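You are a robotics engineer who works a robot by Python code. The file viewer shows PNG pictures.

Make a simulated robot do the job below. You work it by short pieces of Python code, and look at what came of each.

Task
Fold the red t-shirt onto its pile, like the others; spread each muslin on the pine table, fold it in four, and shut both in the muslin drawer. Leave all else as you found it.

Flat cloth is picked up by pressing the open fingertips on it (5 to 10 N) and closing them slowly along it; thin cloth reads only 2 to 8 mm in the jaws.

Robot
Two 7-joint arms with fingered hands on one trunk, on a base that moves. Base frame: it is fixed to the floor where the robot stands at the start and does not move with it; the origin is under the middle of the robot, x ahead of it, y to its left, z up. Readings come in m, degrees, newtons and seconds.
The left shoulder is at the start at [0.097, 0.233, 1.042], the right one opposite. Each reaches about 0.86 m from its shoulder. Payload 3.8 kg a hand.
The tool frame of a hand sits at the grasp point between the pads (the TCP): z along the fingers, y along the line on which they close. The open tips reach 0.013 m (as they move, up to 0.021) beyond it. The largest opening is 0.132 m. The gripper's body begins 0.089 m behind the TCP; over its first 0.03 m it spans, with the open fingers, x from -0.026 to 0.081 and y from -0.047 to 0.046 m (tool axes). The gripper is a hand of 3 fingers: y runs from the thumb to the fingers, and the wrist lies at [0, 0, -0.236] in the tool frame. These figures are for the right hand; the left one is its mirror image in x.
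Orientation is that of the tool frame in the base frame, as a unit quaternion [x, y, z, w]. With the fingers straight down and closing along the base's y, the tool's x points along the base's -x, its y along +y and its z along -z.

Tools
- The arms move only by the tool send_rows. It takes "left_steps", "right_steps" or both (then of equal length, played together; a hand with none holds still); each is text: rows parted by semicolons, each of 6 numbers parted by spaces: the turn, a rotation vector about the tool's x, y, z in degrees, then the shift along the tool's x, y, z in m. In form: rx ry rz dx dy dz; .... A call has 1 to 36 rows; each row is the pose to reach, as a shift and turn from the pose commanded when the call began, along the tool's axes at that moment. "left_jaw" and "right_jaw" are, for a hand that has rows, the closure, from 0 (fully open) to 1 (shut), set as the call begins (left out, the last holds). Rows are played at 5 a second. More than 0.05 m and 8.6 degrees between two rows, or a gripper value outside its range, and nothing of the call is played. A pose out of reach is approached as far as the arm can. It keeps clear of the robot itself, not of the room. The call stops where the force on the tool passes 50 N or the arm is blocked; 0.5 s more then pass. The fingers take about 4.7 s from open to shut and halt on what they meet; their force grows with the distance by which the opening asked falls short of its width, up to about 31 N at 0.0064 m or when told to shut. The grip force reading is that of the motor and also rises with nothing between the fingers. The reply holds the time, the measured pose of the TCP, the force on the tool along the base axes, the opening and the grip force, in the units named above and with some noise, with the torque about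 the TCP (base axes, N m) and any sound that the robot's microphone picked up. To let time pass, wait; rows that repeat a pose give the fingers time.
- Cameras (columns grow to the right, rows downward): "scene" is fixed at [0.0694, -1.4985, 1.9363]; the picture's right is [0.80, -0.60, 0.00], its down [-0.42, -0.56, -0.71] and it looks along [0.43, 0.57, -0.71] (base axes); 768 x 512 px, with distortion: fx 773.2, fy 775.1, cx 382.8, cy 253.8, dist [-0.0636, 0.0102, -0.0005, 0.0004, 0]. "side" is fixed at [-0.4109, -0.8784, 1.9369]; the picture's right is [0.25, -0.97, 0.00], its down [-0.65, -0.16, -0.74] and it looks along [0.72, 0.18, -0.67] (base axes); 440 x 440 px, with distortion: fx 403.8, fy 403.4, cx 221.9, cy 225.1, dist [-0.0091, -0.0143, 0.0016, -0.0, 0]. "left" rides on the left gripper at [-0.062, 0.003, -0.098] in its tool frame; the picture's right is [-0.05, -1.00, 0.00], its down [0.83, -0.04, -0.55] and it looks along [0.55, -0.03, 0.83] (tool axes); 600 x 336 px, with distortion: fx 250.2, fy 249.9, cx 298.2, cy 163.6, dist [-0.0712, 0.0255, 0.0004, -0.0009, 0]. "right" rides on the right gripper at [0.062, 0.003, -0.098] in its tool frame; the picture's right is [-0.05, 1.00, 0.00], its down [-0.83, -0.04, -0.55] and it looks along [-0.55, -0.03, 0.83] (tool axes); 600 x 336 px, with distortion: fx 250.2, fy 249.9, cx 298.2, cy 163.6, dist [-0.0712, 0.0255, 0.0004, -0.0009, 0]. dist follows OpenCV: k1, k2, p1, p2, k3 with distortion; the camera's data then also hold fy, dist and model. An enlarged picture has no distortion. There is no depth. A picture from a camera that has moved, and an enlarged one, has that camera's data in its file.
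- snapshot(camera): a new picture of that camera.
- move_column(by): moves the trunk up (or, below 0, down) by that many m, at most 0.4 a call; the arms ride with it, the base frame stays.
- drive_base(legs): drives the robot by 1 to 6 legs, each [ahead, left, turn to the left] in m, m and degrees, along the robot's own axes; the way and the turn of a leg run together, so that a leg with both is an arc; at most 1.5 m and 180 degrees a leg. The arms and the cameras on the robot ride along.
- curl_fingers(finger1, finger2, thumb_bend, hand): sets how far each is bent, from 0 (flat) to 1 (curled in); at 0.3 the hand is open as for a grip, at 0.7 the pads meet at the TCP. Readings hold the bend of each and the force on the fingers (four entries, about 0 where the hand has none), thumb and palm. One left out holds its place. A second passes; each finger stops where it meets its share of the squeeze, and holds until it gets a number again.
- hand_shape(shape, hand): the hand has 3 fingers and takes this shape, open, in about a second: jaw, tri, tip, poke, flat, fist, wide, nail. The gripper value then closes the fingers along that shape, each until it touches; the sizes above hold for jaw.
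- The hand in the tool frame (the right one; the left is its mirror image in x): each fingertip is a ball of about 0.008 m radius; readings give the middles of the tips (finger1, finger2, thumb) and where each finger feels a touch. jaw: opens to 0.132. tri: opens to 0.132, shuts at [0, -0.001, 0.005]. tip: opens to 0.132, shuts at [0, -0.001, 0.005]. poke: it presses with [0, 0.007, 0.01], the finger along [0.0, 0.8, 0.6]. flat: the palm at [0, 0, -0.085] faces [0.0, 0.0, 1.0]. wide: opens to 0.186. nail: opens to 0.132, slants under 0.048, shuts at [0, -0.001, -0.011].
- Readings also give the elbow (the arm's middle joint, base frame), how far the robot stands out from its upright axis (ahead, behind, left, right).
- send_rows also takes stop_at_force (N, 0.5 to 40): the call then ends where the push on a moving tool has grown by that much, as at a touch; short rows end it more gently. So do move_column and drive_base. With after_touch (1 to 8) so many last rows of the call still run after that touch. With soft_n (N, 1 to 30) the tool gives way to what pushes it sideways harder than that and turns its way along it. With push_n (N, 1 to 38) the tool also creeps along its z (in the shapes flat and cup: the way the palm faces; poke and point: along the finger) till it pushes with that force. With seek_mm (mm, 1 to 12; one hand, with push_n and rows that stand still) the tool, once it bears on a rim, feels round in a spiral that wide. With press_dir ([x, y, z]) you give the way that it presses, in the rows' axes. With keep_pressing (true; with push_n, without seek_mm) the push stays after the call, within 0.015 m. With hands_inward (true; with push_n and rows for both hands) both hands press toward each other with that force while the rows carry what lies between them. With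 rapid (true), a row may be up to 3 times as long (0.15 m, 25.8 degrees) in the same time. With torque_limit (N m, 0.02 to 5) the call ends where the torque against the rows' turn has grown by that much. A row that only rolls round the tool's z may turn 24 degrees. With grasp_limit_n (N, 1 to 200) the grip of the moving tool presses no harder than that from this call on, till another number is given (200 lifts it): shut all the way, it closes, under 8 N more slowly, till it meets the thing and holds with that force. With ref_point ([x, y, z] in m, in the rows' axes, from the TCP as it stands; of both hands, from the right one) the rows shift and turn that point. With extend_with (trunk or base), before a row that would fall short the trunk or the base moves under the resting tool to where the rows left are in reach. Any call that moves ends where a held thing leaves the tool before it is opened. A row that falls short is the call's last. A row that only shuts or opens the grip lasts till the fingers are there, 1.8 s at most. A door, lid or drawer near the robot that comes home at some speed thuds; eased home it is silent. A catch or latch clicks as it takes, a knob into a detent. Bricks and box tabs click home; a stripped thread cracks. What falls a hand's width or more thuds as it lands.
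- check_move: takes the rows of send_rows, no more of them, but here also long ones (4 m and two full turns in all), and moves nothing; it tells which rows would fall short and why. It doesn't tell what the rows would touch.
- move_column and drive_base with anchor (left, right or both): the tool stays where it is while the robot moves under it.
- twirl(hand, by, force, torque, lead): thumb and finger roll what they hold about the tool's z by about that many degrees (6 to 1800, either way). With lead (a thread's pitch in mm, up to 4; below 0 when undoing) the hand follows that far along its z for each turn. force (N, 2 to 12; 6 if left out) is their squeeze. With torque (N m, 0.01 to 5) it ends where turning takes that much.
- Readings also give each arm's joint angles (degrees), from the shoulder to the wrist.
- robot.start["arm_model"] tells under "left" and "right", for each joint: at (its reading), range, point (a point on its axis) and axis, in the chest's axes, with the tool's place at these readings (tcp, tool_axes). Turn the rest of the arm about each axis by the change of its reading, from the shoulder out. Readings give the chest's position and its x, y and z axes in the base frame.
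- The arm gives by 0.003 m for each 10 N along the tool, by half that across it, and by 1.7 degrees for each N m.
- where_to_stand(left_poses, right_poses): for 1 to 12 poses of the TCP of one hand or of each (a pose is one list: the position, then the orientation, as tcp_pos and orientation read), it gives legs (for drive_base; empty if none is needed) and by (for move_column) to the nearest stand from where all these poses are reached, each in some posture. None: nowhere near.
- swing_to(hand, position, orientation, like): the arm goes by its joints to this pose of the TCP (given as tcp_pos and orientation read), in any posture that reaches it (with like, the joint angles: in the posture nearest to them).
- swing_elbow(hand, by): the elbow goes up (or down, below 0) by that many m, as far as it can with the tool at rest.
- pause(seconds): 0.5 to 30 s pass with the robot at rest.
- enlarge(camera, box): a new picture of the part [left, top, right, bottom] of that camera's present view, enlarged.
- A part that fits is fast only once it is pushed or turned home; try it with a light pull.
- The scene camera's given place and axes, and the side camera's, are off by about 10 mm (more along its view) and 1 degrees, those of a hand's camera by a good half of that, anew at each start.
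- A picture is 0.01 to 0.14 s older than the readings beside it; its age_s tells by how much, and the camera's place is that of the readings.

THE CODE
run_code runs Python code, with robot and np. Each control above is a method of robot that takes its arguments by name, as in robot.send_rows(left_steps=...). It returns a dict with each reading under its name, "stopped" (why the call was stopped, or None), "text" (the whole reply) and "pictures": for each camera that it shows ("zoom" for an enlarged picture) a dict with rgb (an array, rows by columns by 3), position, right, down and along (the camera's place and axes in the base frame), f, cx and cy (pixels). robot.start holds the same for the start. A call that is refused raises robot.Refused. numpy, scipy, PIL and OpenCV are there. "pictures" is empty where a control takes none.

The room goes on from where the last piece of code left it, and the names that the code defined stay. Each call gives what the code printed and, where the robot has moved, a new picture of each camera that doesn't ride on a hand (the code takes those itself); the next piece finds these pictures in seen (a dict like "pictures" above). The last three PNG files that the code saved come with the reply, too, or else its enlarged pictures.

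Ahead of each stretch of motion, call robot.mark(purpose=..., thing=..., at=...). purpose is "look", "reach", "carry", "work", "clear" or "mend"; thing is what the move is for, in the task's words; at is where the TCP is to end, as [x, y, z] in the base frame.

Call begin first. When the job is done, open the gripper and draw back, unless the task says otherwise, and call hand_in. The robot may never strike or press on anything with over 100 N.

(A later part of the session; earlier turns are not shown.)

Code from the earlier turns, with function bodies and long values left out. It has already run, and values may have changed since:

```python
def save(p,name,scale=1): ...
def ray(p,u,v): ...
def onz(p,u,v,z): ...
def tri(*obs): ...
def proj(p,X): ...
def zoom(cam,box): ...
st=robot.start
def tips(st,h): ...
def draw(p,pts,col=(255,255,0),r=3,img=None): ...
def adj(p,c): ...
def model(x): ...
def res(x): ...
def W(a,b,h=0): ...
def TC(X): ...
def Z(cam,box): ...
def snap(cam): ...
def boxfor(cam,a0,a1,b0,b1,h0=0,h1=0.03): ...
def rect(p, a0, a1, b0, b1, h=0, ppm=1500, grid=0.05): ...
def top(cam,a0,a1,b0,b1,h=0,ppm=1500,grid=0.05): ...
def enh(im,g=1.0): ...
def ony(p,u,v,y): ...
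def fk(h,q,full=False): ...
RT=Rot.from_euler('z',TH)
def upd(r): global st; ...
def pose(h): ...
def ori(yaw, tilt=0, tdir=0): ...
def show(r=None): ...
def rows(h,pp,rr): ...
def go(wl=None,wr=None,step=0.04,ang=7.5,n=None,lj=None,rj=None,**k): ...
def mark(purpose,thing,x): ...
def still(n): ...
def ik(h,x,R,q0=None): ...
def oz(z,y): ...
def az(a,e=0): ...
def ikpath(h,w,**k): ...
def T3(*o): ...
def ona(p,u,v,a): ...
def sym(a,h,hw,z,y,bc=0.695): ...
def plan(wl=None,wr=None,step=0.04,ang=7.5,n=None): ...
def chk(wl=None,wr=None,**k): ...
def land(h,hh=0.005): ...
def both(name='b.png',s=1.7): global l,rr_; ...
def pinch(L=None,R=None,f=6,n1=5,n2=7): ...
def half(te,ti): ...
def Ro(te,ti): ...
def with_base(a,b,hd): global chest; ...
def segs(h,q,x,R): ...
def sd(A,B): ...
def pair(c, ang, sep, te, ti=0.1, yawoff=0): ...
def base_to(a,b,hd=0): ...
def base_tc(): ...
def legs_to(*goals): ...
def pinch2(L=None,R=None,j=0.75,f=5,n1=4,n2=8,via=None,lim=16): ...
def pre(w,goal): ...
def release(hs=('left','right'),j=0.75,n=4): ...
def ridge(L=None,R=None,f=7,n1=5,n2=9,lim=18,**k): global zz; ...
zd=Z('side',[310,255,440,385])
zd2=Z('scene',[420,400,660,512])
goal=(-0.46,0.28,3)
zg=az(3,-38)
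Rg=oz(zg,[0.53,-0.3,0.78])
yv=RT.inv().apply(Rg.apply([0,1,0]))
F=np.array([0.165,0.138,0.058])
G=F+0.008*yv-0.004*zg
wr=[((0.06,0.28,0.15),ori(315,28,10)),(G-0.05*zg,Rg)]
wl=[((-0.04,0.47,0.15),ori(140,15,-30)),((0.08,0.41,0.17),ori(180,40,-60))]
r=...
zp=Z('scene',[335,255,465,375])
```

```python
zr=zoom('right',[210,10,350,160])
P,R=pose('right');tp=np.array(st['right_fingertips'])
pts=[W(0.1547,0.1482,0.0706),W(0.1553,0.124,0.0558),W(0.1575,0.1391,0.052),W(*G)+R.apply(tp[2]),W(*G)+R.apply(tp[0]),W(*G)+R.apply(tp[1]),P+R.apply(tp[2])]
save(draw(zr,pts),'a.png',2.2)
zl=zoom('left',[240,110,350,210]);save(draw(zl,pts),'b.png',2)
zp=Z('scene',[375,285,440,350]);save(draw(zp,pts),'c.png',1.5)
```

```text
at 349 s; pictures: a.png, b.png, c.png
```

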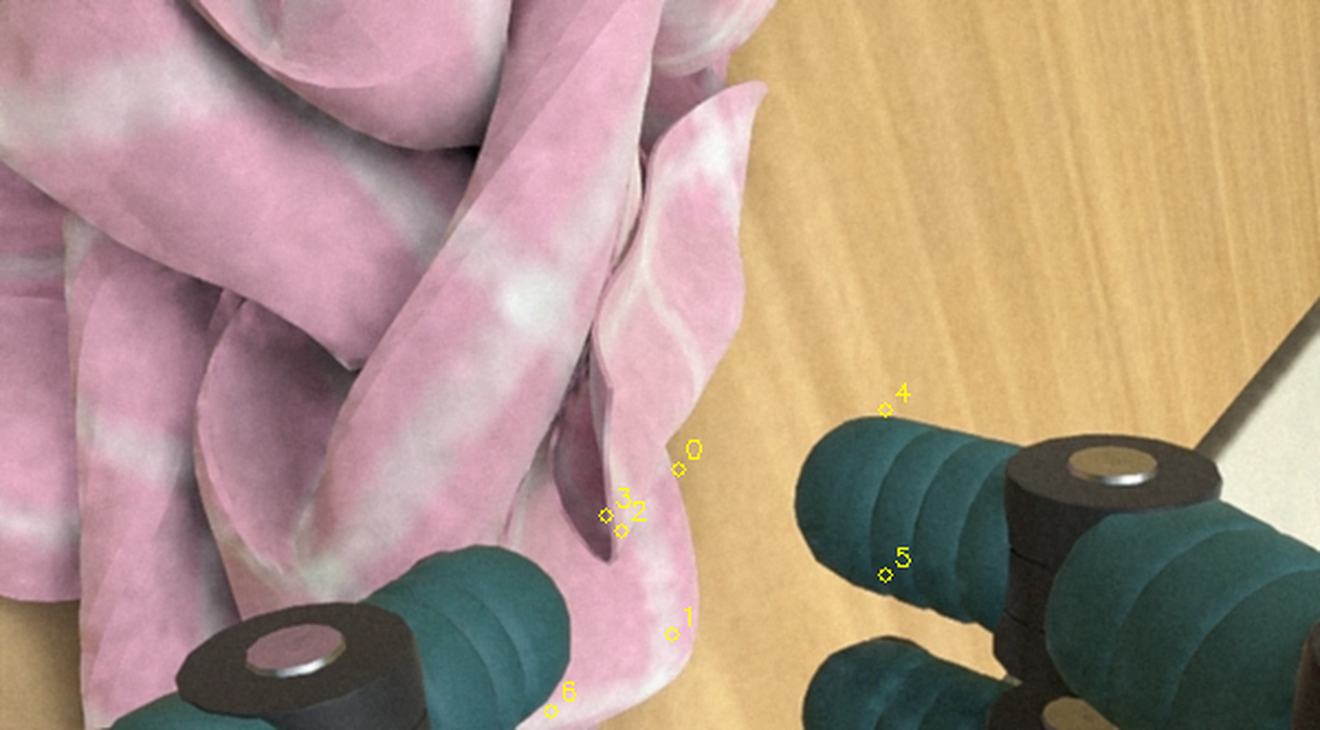

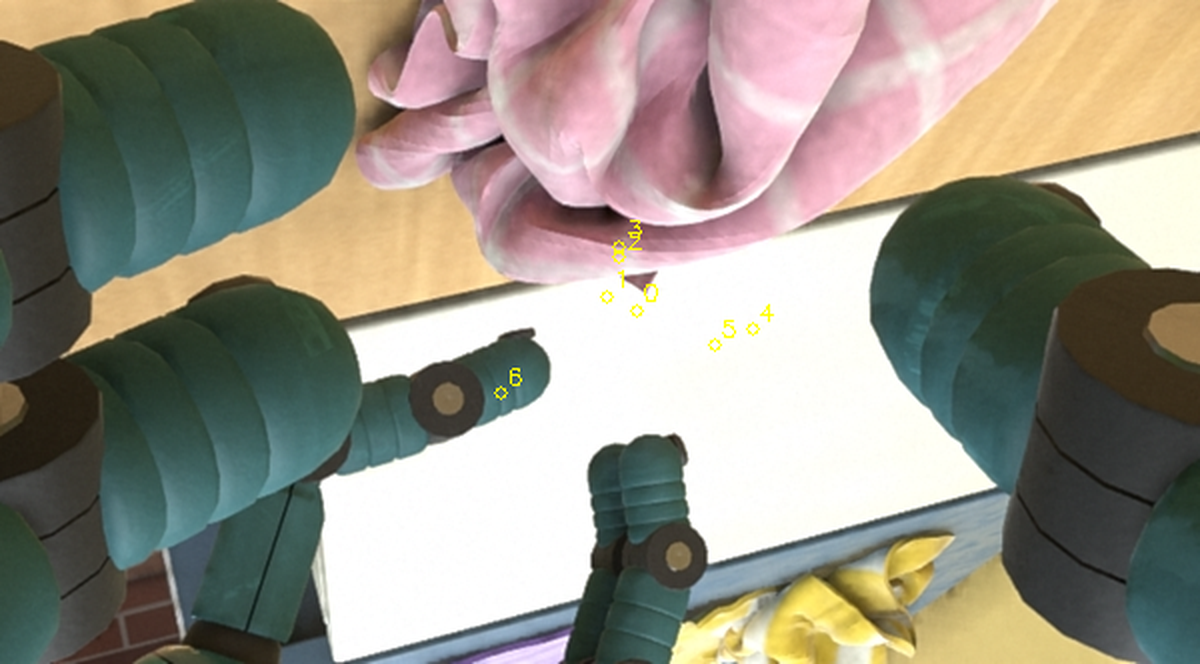

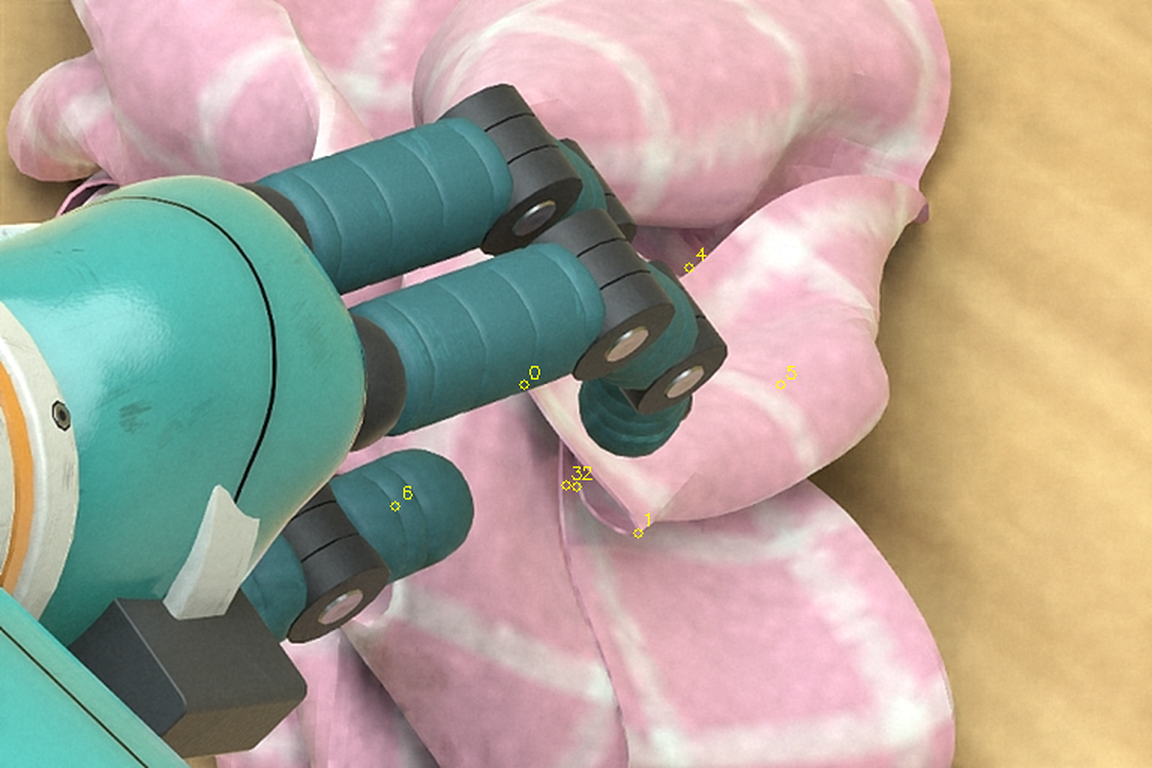

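```python
G2=G+0.002*yv+0.002*zg
r=go(None,[(G2,Rg)],step=0.015)
zr=zoom('right',[200,60,380,200])
r=upd(robot.send_rows(right_steps=still(6),right_jaw=1,grasp_limit_n=18));show(r);print(st['right_fingertips'])
zr2=zoom('right',[200,60,380,200]);save(np.vstack([zr['rgb'],zr2['rgb']]),'a.png',1.7)
zp=Z('scene',[375,285,440,350]);save(zp,'c.png',1.3)
```

```text
left tc [0.08 0.41 0.17] y [-0.94 -0.1  -0.32] z [ 0.32 -0.56 -0.77] F [-0.4, 0.2, 0.3] gap 0.0361 gf 0.1 q [127.3, 81.8, -81.3, 111.2, -68.0, 51.2, 52.6]
right tc [0.169 0.135 0.067] y [ 0.59 -0.31  0.74] z [ 0.79  0.04 -0.61] F [-0.3, -0.2, 0.2] gap 0.0 gf 18.4 q [105.7, 73.3, -76.2, 123.3, -143.8, 73.0, -73.2]
t 353.4 base [0.0186, -0.749, 9.3] chest [0.0616, -0.7383, 1.0332]
[[0.0124, 0.0007, 0.0051], [-0.0122, 0.0016, 0.0045], [0.0, -0.0027, 0.0028]]
at 353 s; pictures: scene, side, a.png, c.png
```

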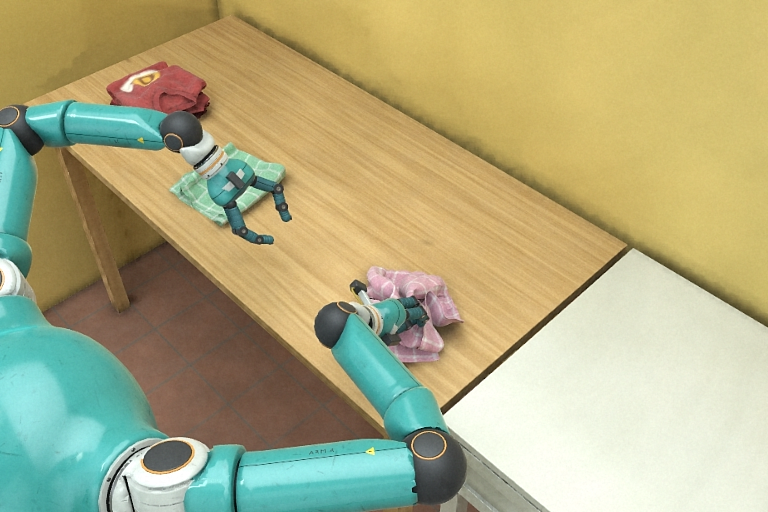

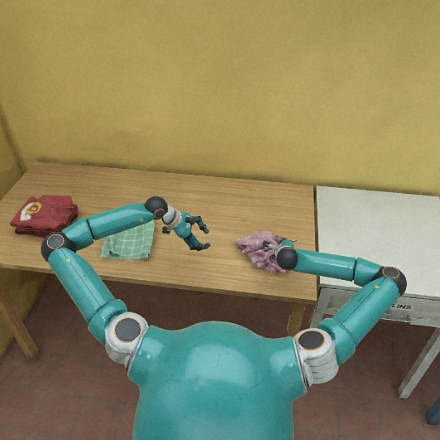

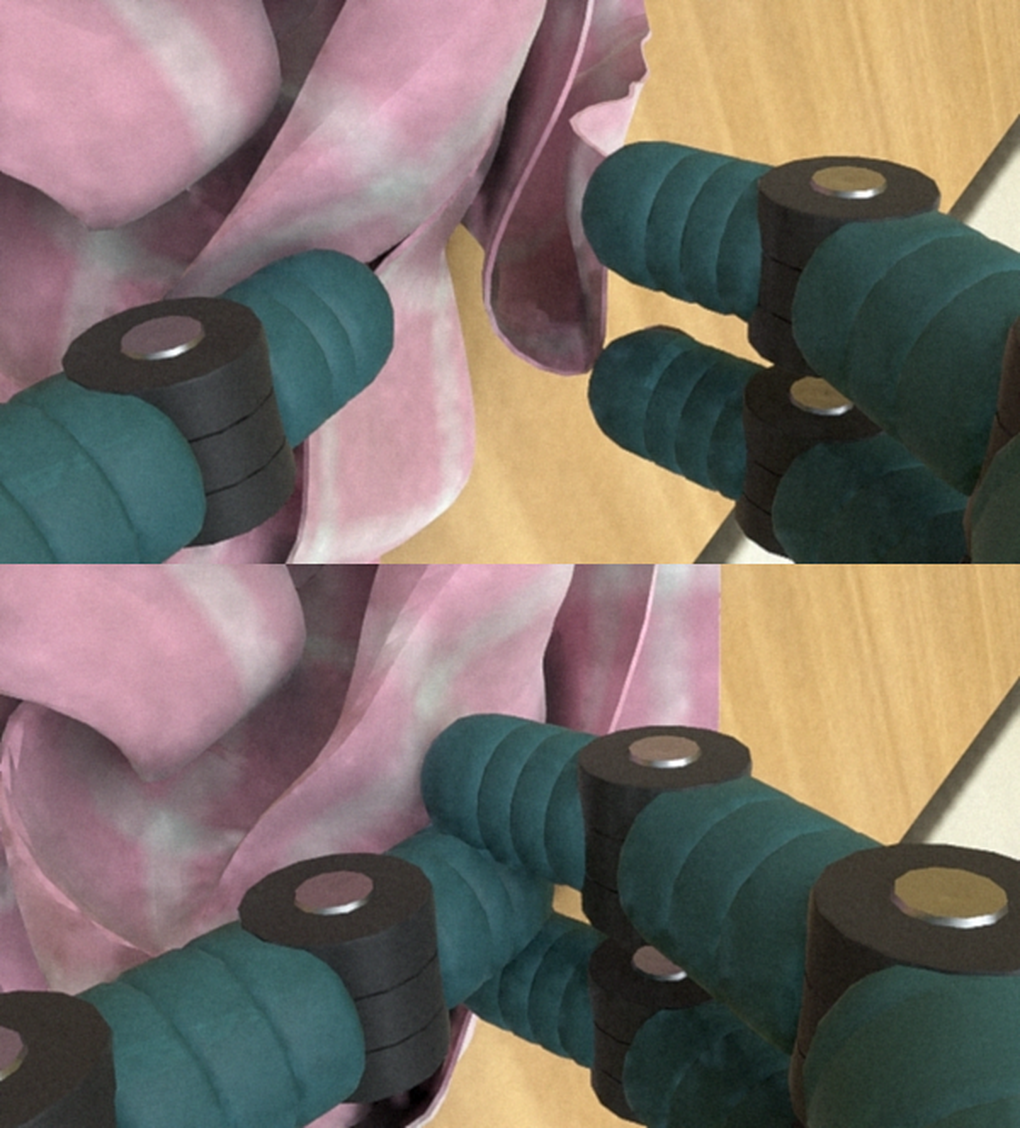

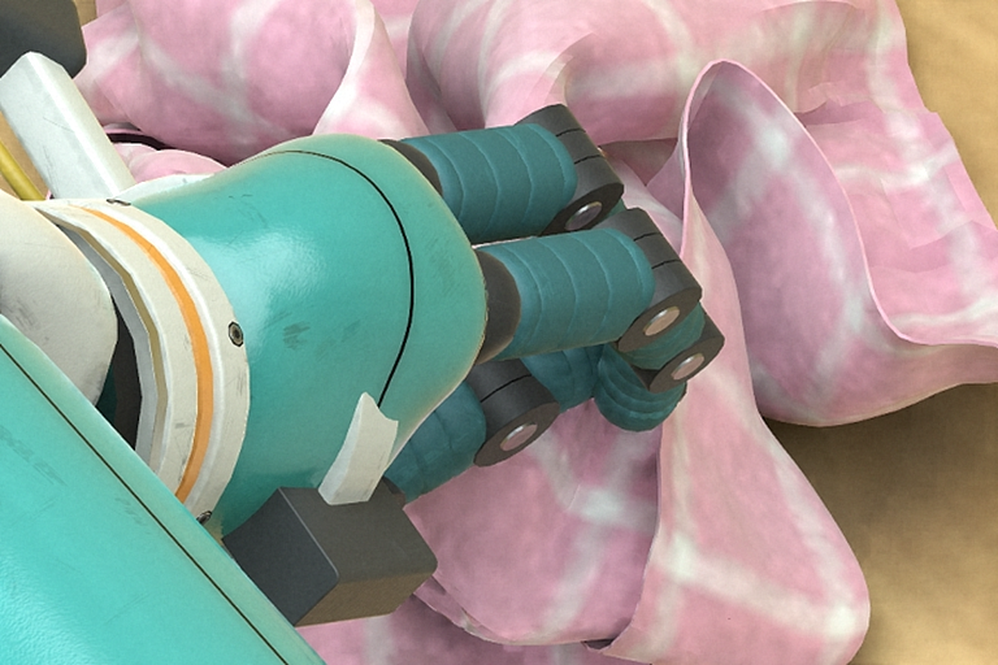

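```python
zp=Z('scene',[395,262,485,352]);save(zp,'c.png',1.7)
zq=Z('side',[240,215,312,280]);save(zq,'a.png',2)
both()
```

```text
at 353 s; pictures: c.png, a.png, b.png
```

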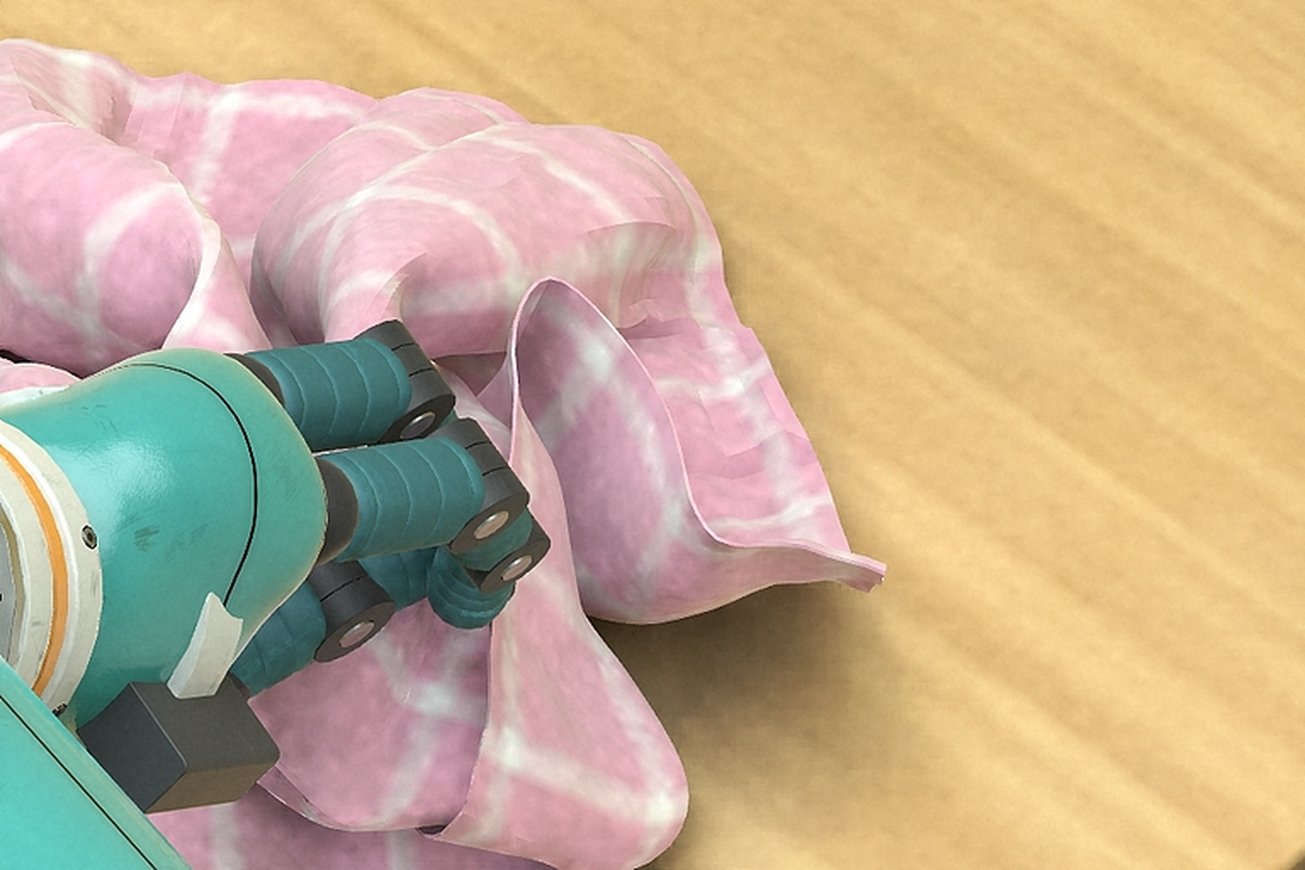

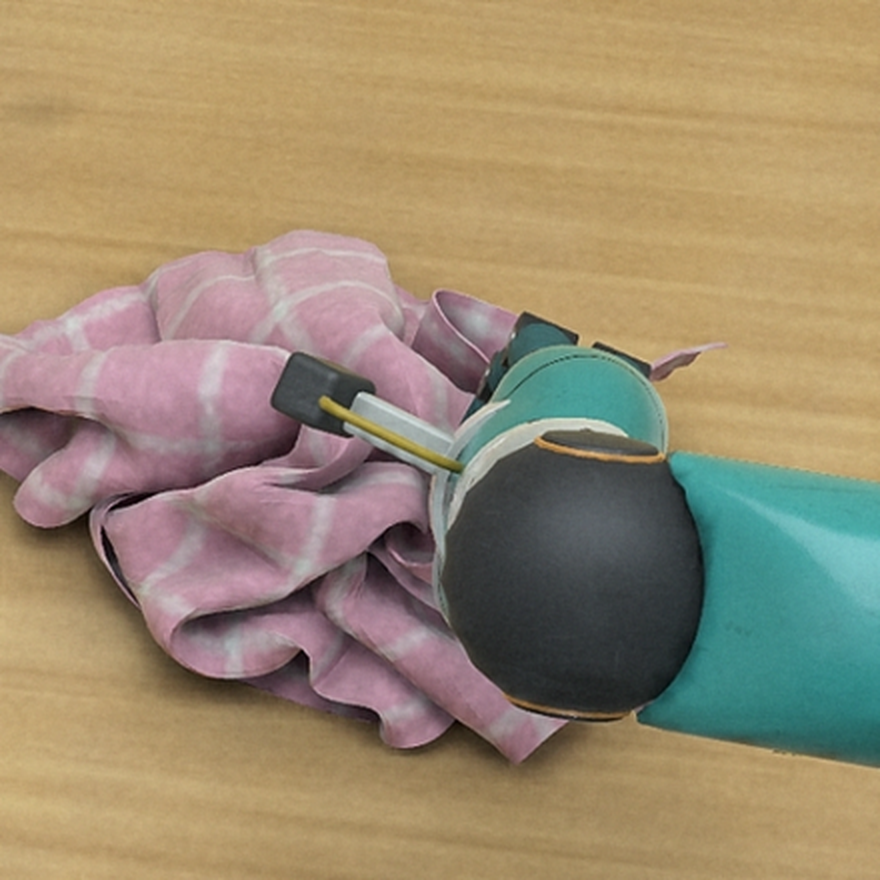

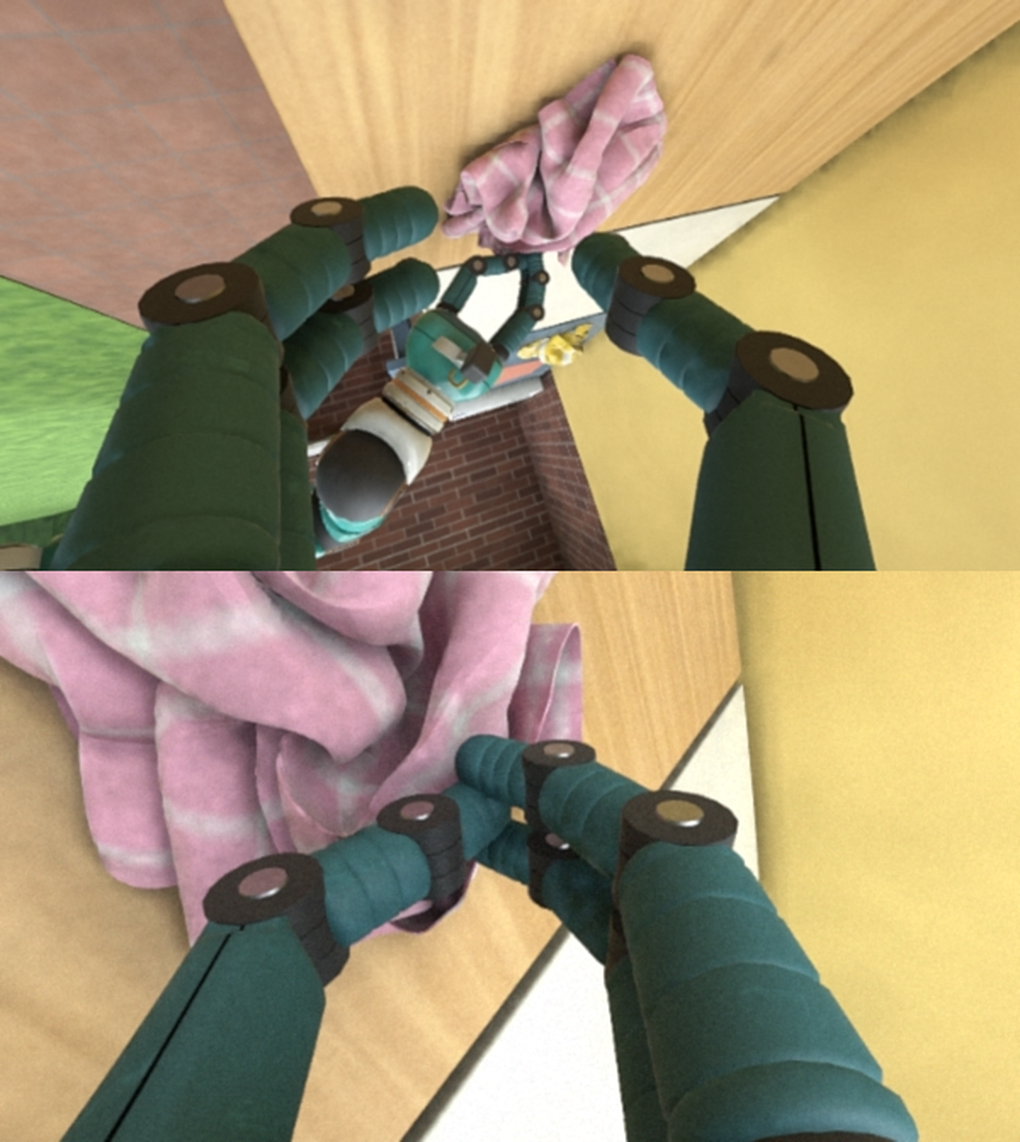

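```python
for n,a_,b_ in [('tip',(886,568),(725,345)),('loop',(552,278),(440,290)),('e',(810,545),(672,355)),('low',(868,590),(698,352))]:print(n,T3((zp,*a_,1.7),(zq,*b_,2)))
zq2=Z('side',[285,232,310,255]);zp2=Z('scene',[438,300,472,335]);save(np.hstack([zq2['rgb'],zp2['rgb'][:440]]),'a.png',1.2)
```

```text
tip (array([0.2332, 0.0701, 0.062 ]), [0.0004, 0.0004])
loop (array([0.2369, 0.1598, 0.0696]), [0.0002, 0.0002])
e (array([0.2301, 0.086 , 0.0582]), [0.0002, 0.0002])
low (array([0.2371, 0.0764, 0.0509]), [0.0021, 0.0021])
at 353 s; pictures: a.png
```

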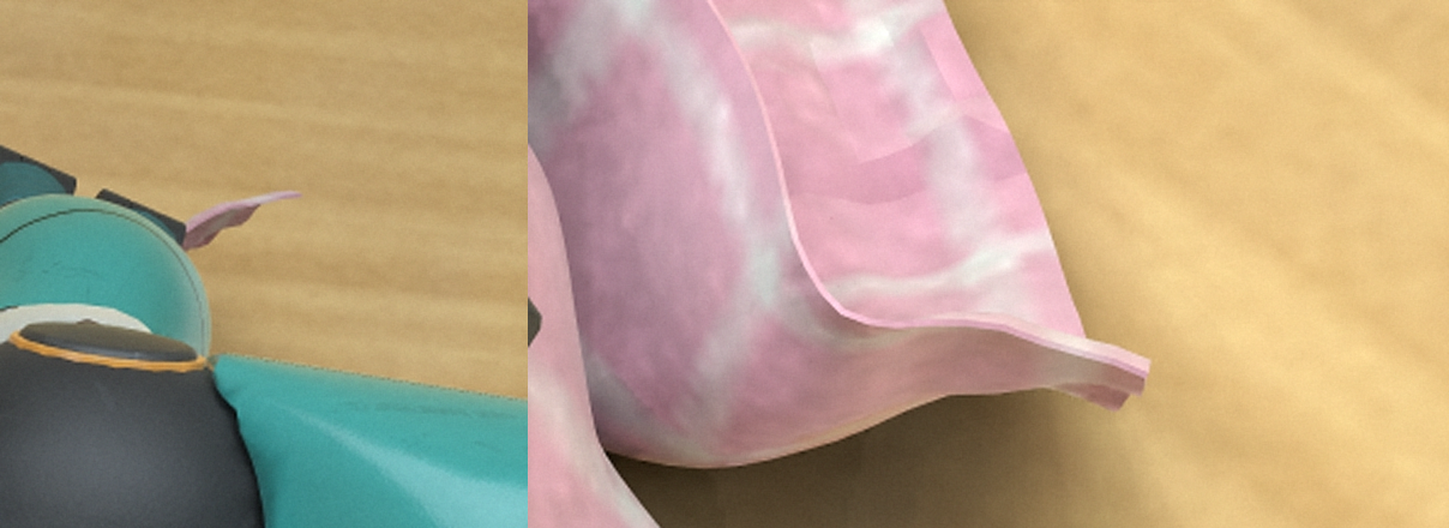

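```python
zg0=zg.copy();zg=np.array([0.55,0.18,-0.82]);zg/=np.linalg.norm(zg);Rg=oz(zg,[0.80,0.2,0.55]);F=np.array([0.237,0.089,0.046]);G=F-0.004*zg
P0=TC(pose('right')[0])
wr=[(P0+[-0.008,-0.003,0.035],None),(G-0.06*zg+[-0.004,0,0.003],Rg)]
print(ikpath('right',wr+[(G,Rg)]))
if chk(None,wr+[(G,Rg)]):
    mark('mend','pink muslin',G)
    r=go(None,wr,rj=0.78,step=0.02);show(r)
zr=zoom('right',[180,10,380,200]);save(zr,'b.png',2)
zp=Z('scene',[395,262,485,352]);save(zp,'c.png',1.5)
zq=Z('side',[240,215,312,280]);save(zq,'a.png',2)
```

```text
(array([ 109.,   75.,  -78.,   96., -106.,   55., -138.]), 0, 8)
8 rows: every row is in reach
left tc [0.08 0.41 0.17] y [-0.94 -0.1  -0.32] z [ 0.32 -0.56 -0.77] F [-0.4, 0.3, 0.3] gap 0.0361 gf 0.0 q [127.3, 81.8, -81.3, 111.2, -68.0, 51.2, 52.6]
right tc [0.198 0.077 0.102] y [0.79 0.2  0.58] z [ 0.55  0.18 -0.82] F [-0.2, 0.0, -0.1] gap 0.0288 gf 0.0 q [113.2, 81.9, -75.0, 104.2, -101.7, 60.0, -137.2]
t 355.3 base [0.0186, -0.749, 9.3] chest [0.0616, -0.7384, 1.0332]
at 355 s; pictures: scene, side, b.png, c.png, a.png
```

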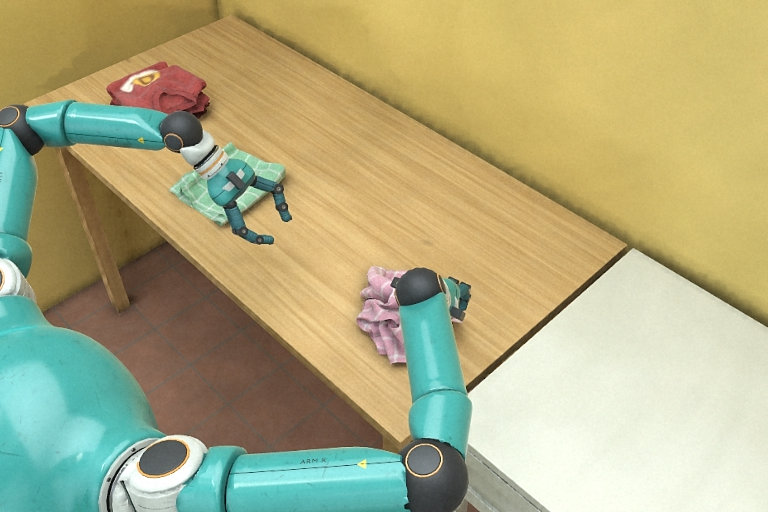

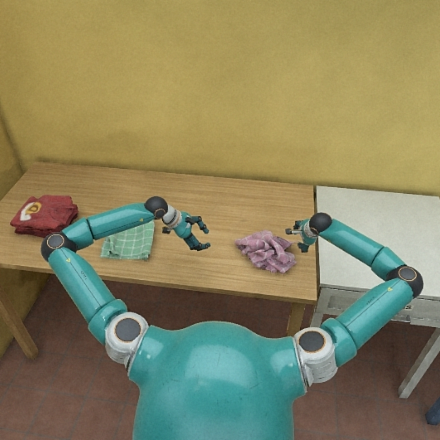

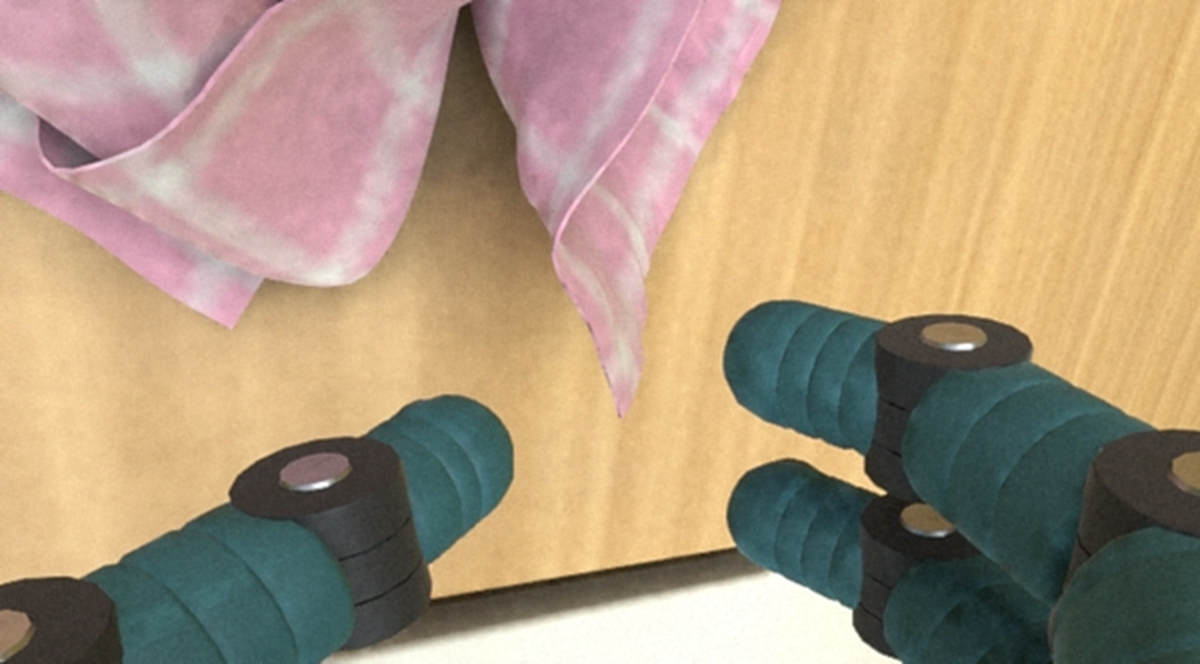

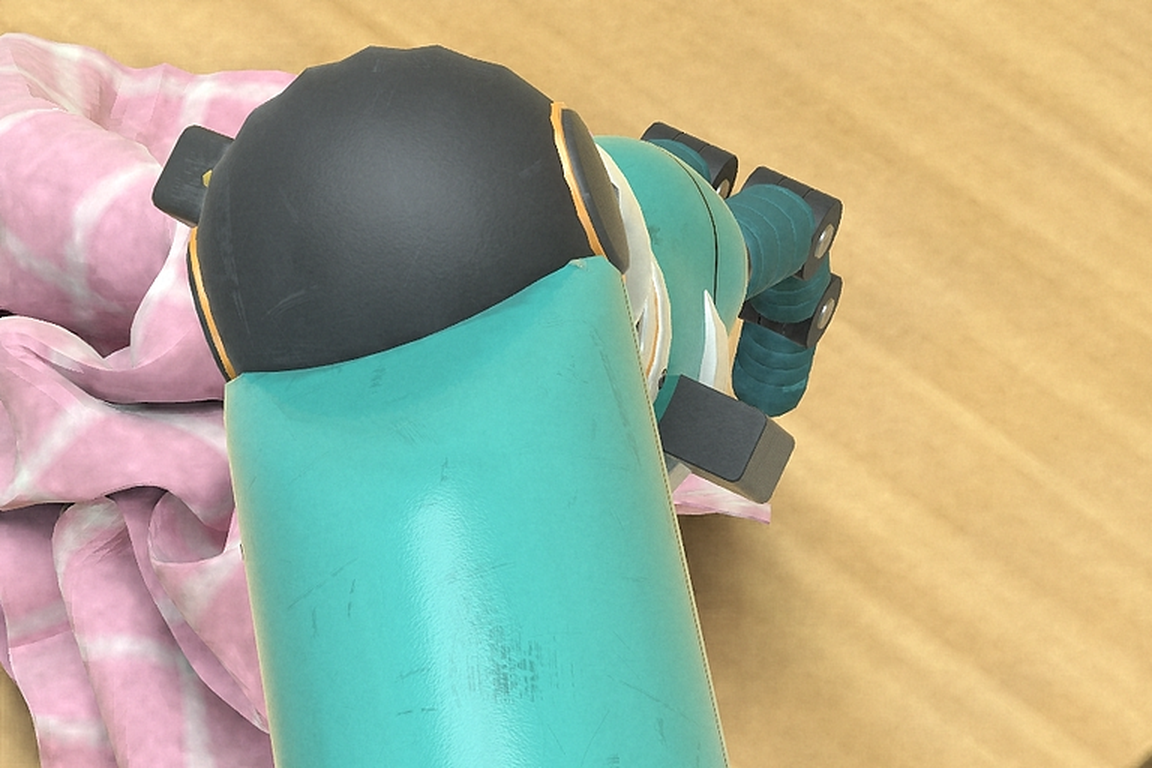

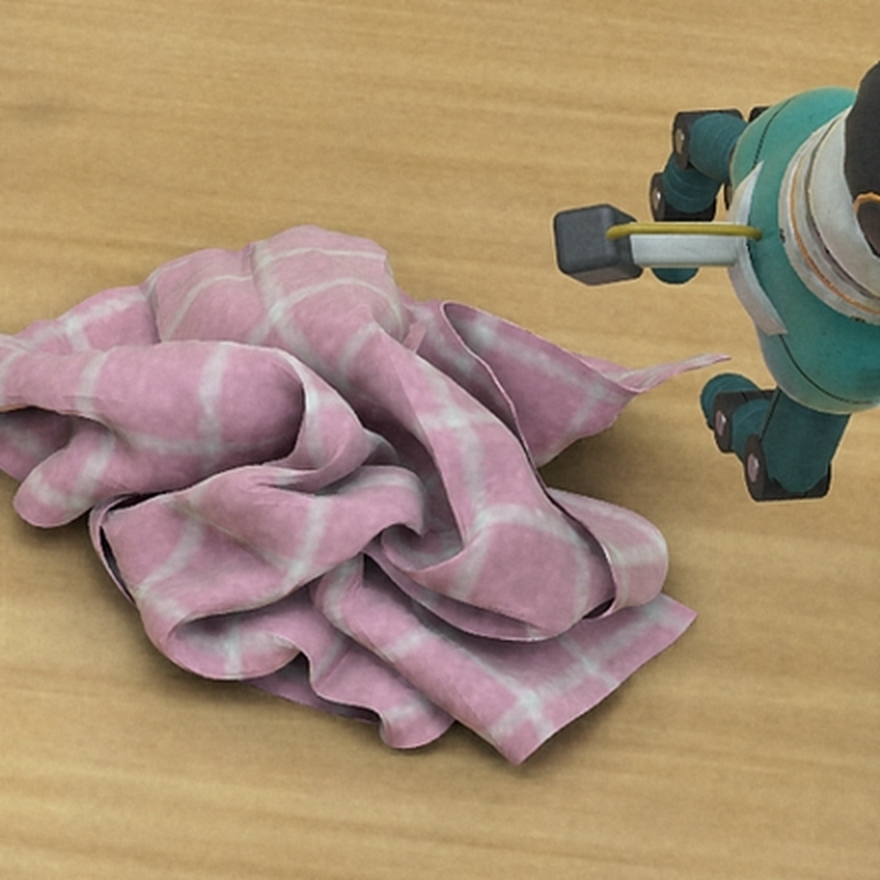

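```python
A,e=T3((zp,771,517,1.5),(zq,731,357,2));print(A,e,T3((zr,620,417,2),(zq,731,357,2)))
P,R=pose('right');ta=R.inv().apply(W(*A)-P);print(ta)
G=TC(P+R.apply([ta[0]+0.017,ta[1]-0.001,ta[2]+0.012]));print(G)
r=go(None,[(G,R)],step=0.015)
zr=zoom('right',[200,60,380,200])
r=upd(robot.send_rows(right_steps=still(7),right_jaw=1,grasp_limit_n=18));show(r);print(st['right_fingertips'])
zr2=zoom('right',[200,60,380,200]);save(np.vstack([zr['rgb'],zr2['rgb']]),'a.png',1.7)
```

```text
[0.2276 0.0684 0.0627] [0.0006, 0.0006] (array([0.2221, 0.0729, 0.0613]), [0.0061, 0.0061])
[-0.0179 -0.0009  0.0462]
[0.2288 0.0867 0.0529]
left tc [0.08 0.41 0.17] y [-0.94 -0.1  -0.32] z [ 0.32 -0.56 -0.77] F [-0.3, 0.3, 0.4] gap 0.0361 gf 0.0 q [127.5, 81.8, -81.3, 111.1, -67.9, 51.4, 52.7]
right tc [0.229 0.087 0.052] y [0.79 0.2  0.58] z [ 0.55  0.18 -0.82] F [-0.1, 0.0, 0.0] gap 0.0 gf 18.1 q [110.8, 76.0, -78.9, 97.3, -105.4, 54.4, -137.2]
t 359.6 base [0.0186, -0.749, 9.3] chest [0.0619, -0.7383, 1.0315]
[[0.0119, 0.0051, 0.0061], [-0.0123, 0.0065, 0.0071], [0.0009, -0.0058, 0.0045]]
at 360 s; pictures: scene, side, a.png
```

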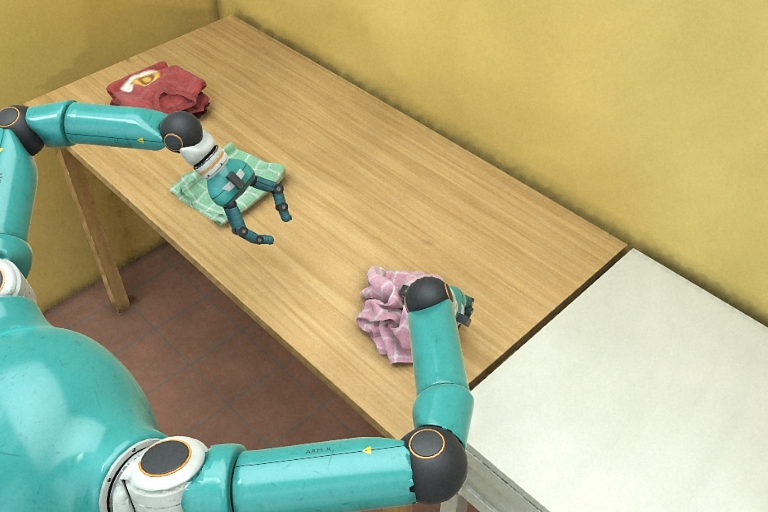

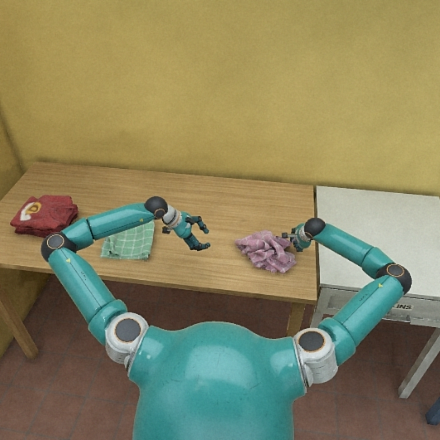

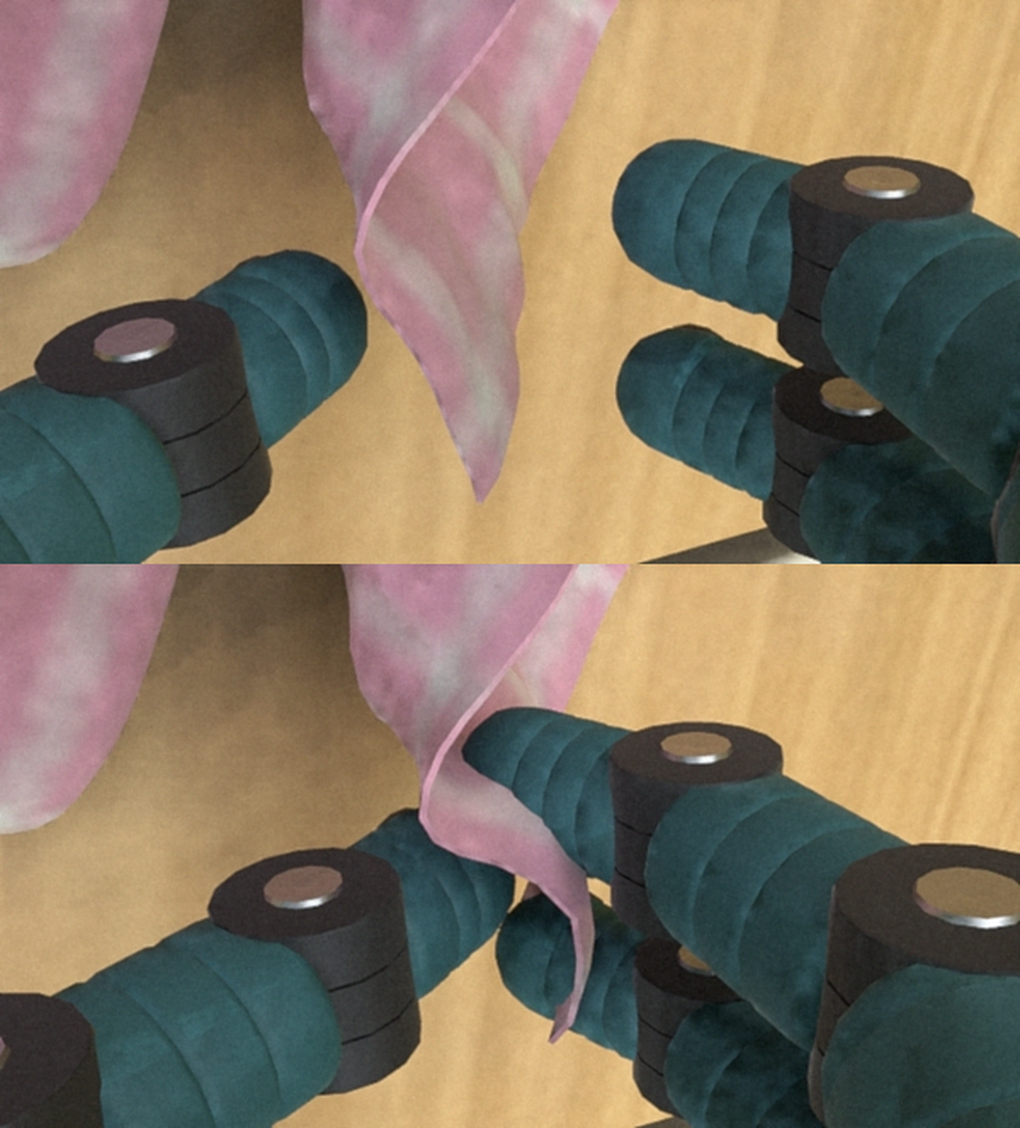

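```python
wr=[((0.222,0.095,0.13),ori(375,38,12)),((0.205,0.13,0.38),ori(365,50,0)),((0.19,0.15,0.57),ori(358,60,-8))]
print(ikpath('right',wr))
if chk(None,wr):
    mark('work','pink muslin',(0.19,0.15,0.57))
    r=go(None,wr,step=0.025);show(r)
both()
zp=Z('scene',[280,0,520,360]);save(zp,'c.png',1.8)
zq=Z('side',[200,110,360,270]);save(zq,'a.png',2)
```

```text
(array([ 163.,   51.,  -73.,   59., -113.,   96., -140.]), 0, 14)
14 rows: every row is in reach
left tc [0.08 0.41 0.17] y [-0.94 -0.1  -0.32] z [ 0.32 -0.56 -0.77] F [-0.6, 0.2, 0.1] gap 0.0361 gf 0.1 q [127.6, 81.8, -81.2, 111.1, -67.9, 51.5, 52.7]
right tc [0.19 0.15 0.57] y [0.51 0.04 0.86] z [ 0.86 -0.12 -0.5 ] F [0.1, -0.2, -0.7] gap 0.0 gf 18.0 q [162.7, 51.0, -71.5, 59.2, -114.1, 96.0, -140.6]
t 364.3 base [0.0186, -0.749, 9.3] chest [0.062, -0.7383, 1.0311]
at 366 s; pictures: scene, side, b.png, c.png, a.png
```

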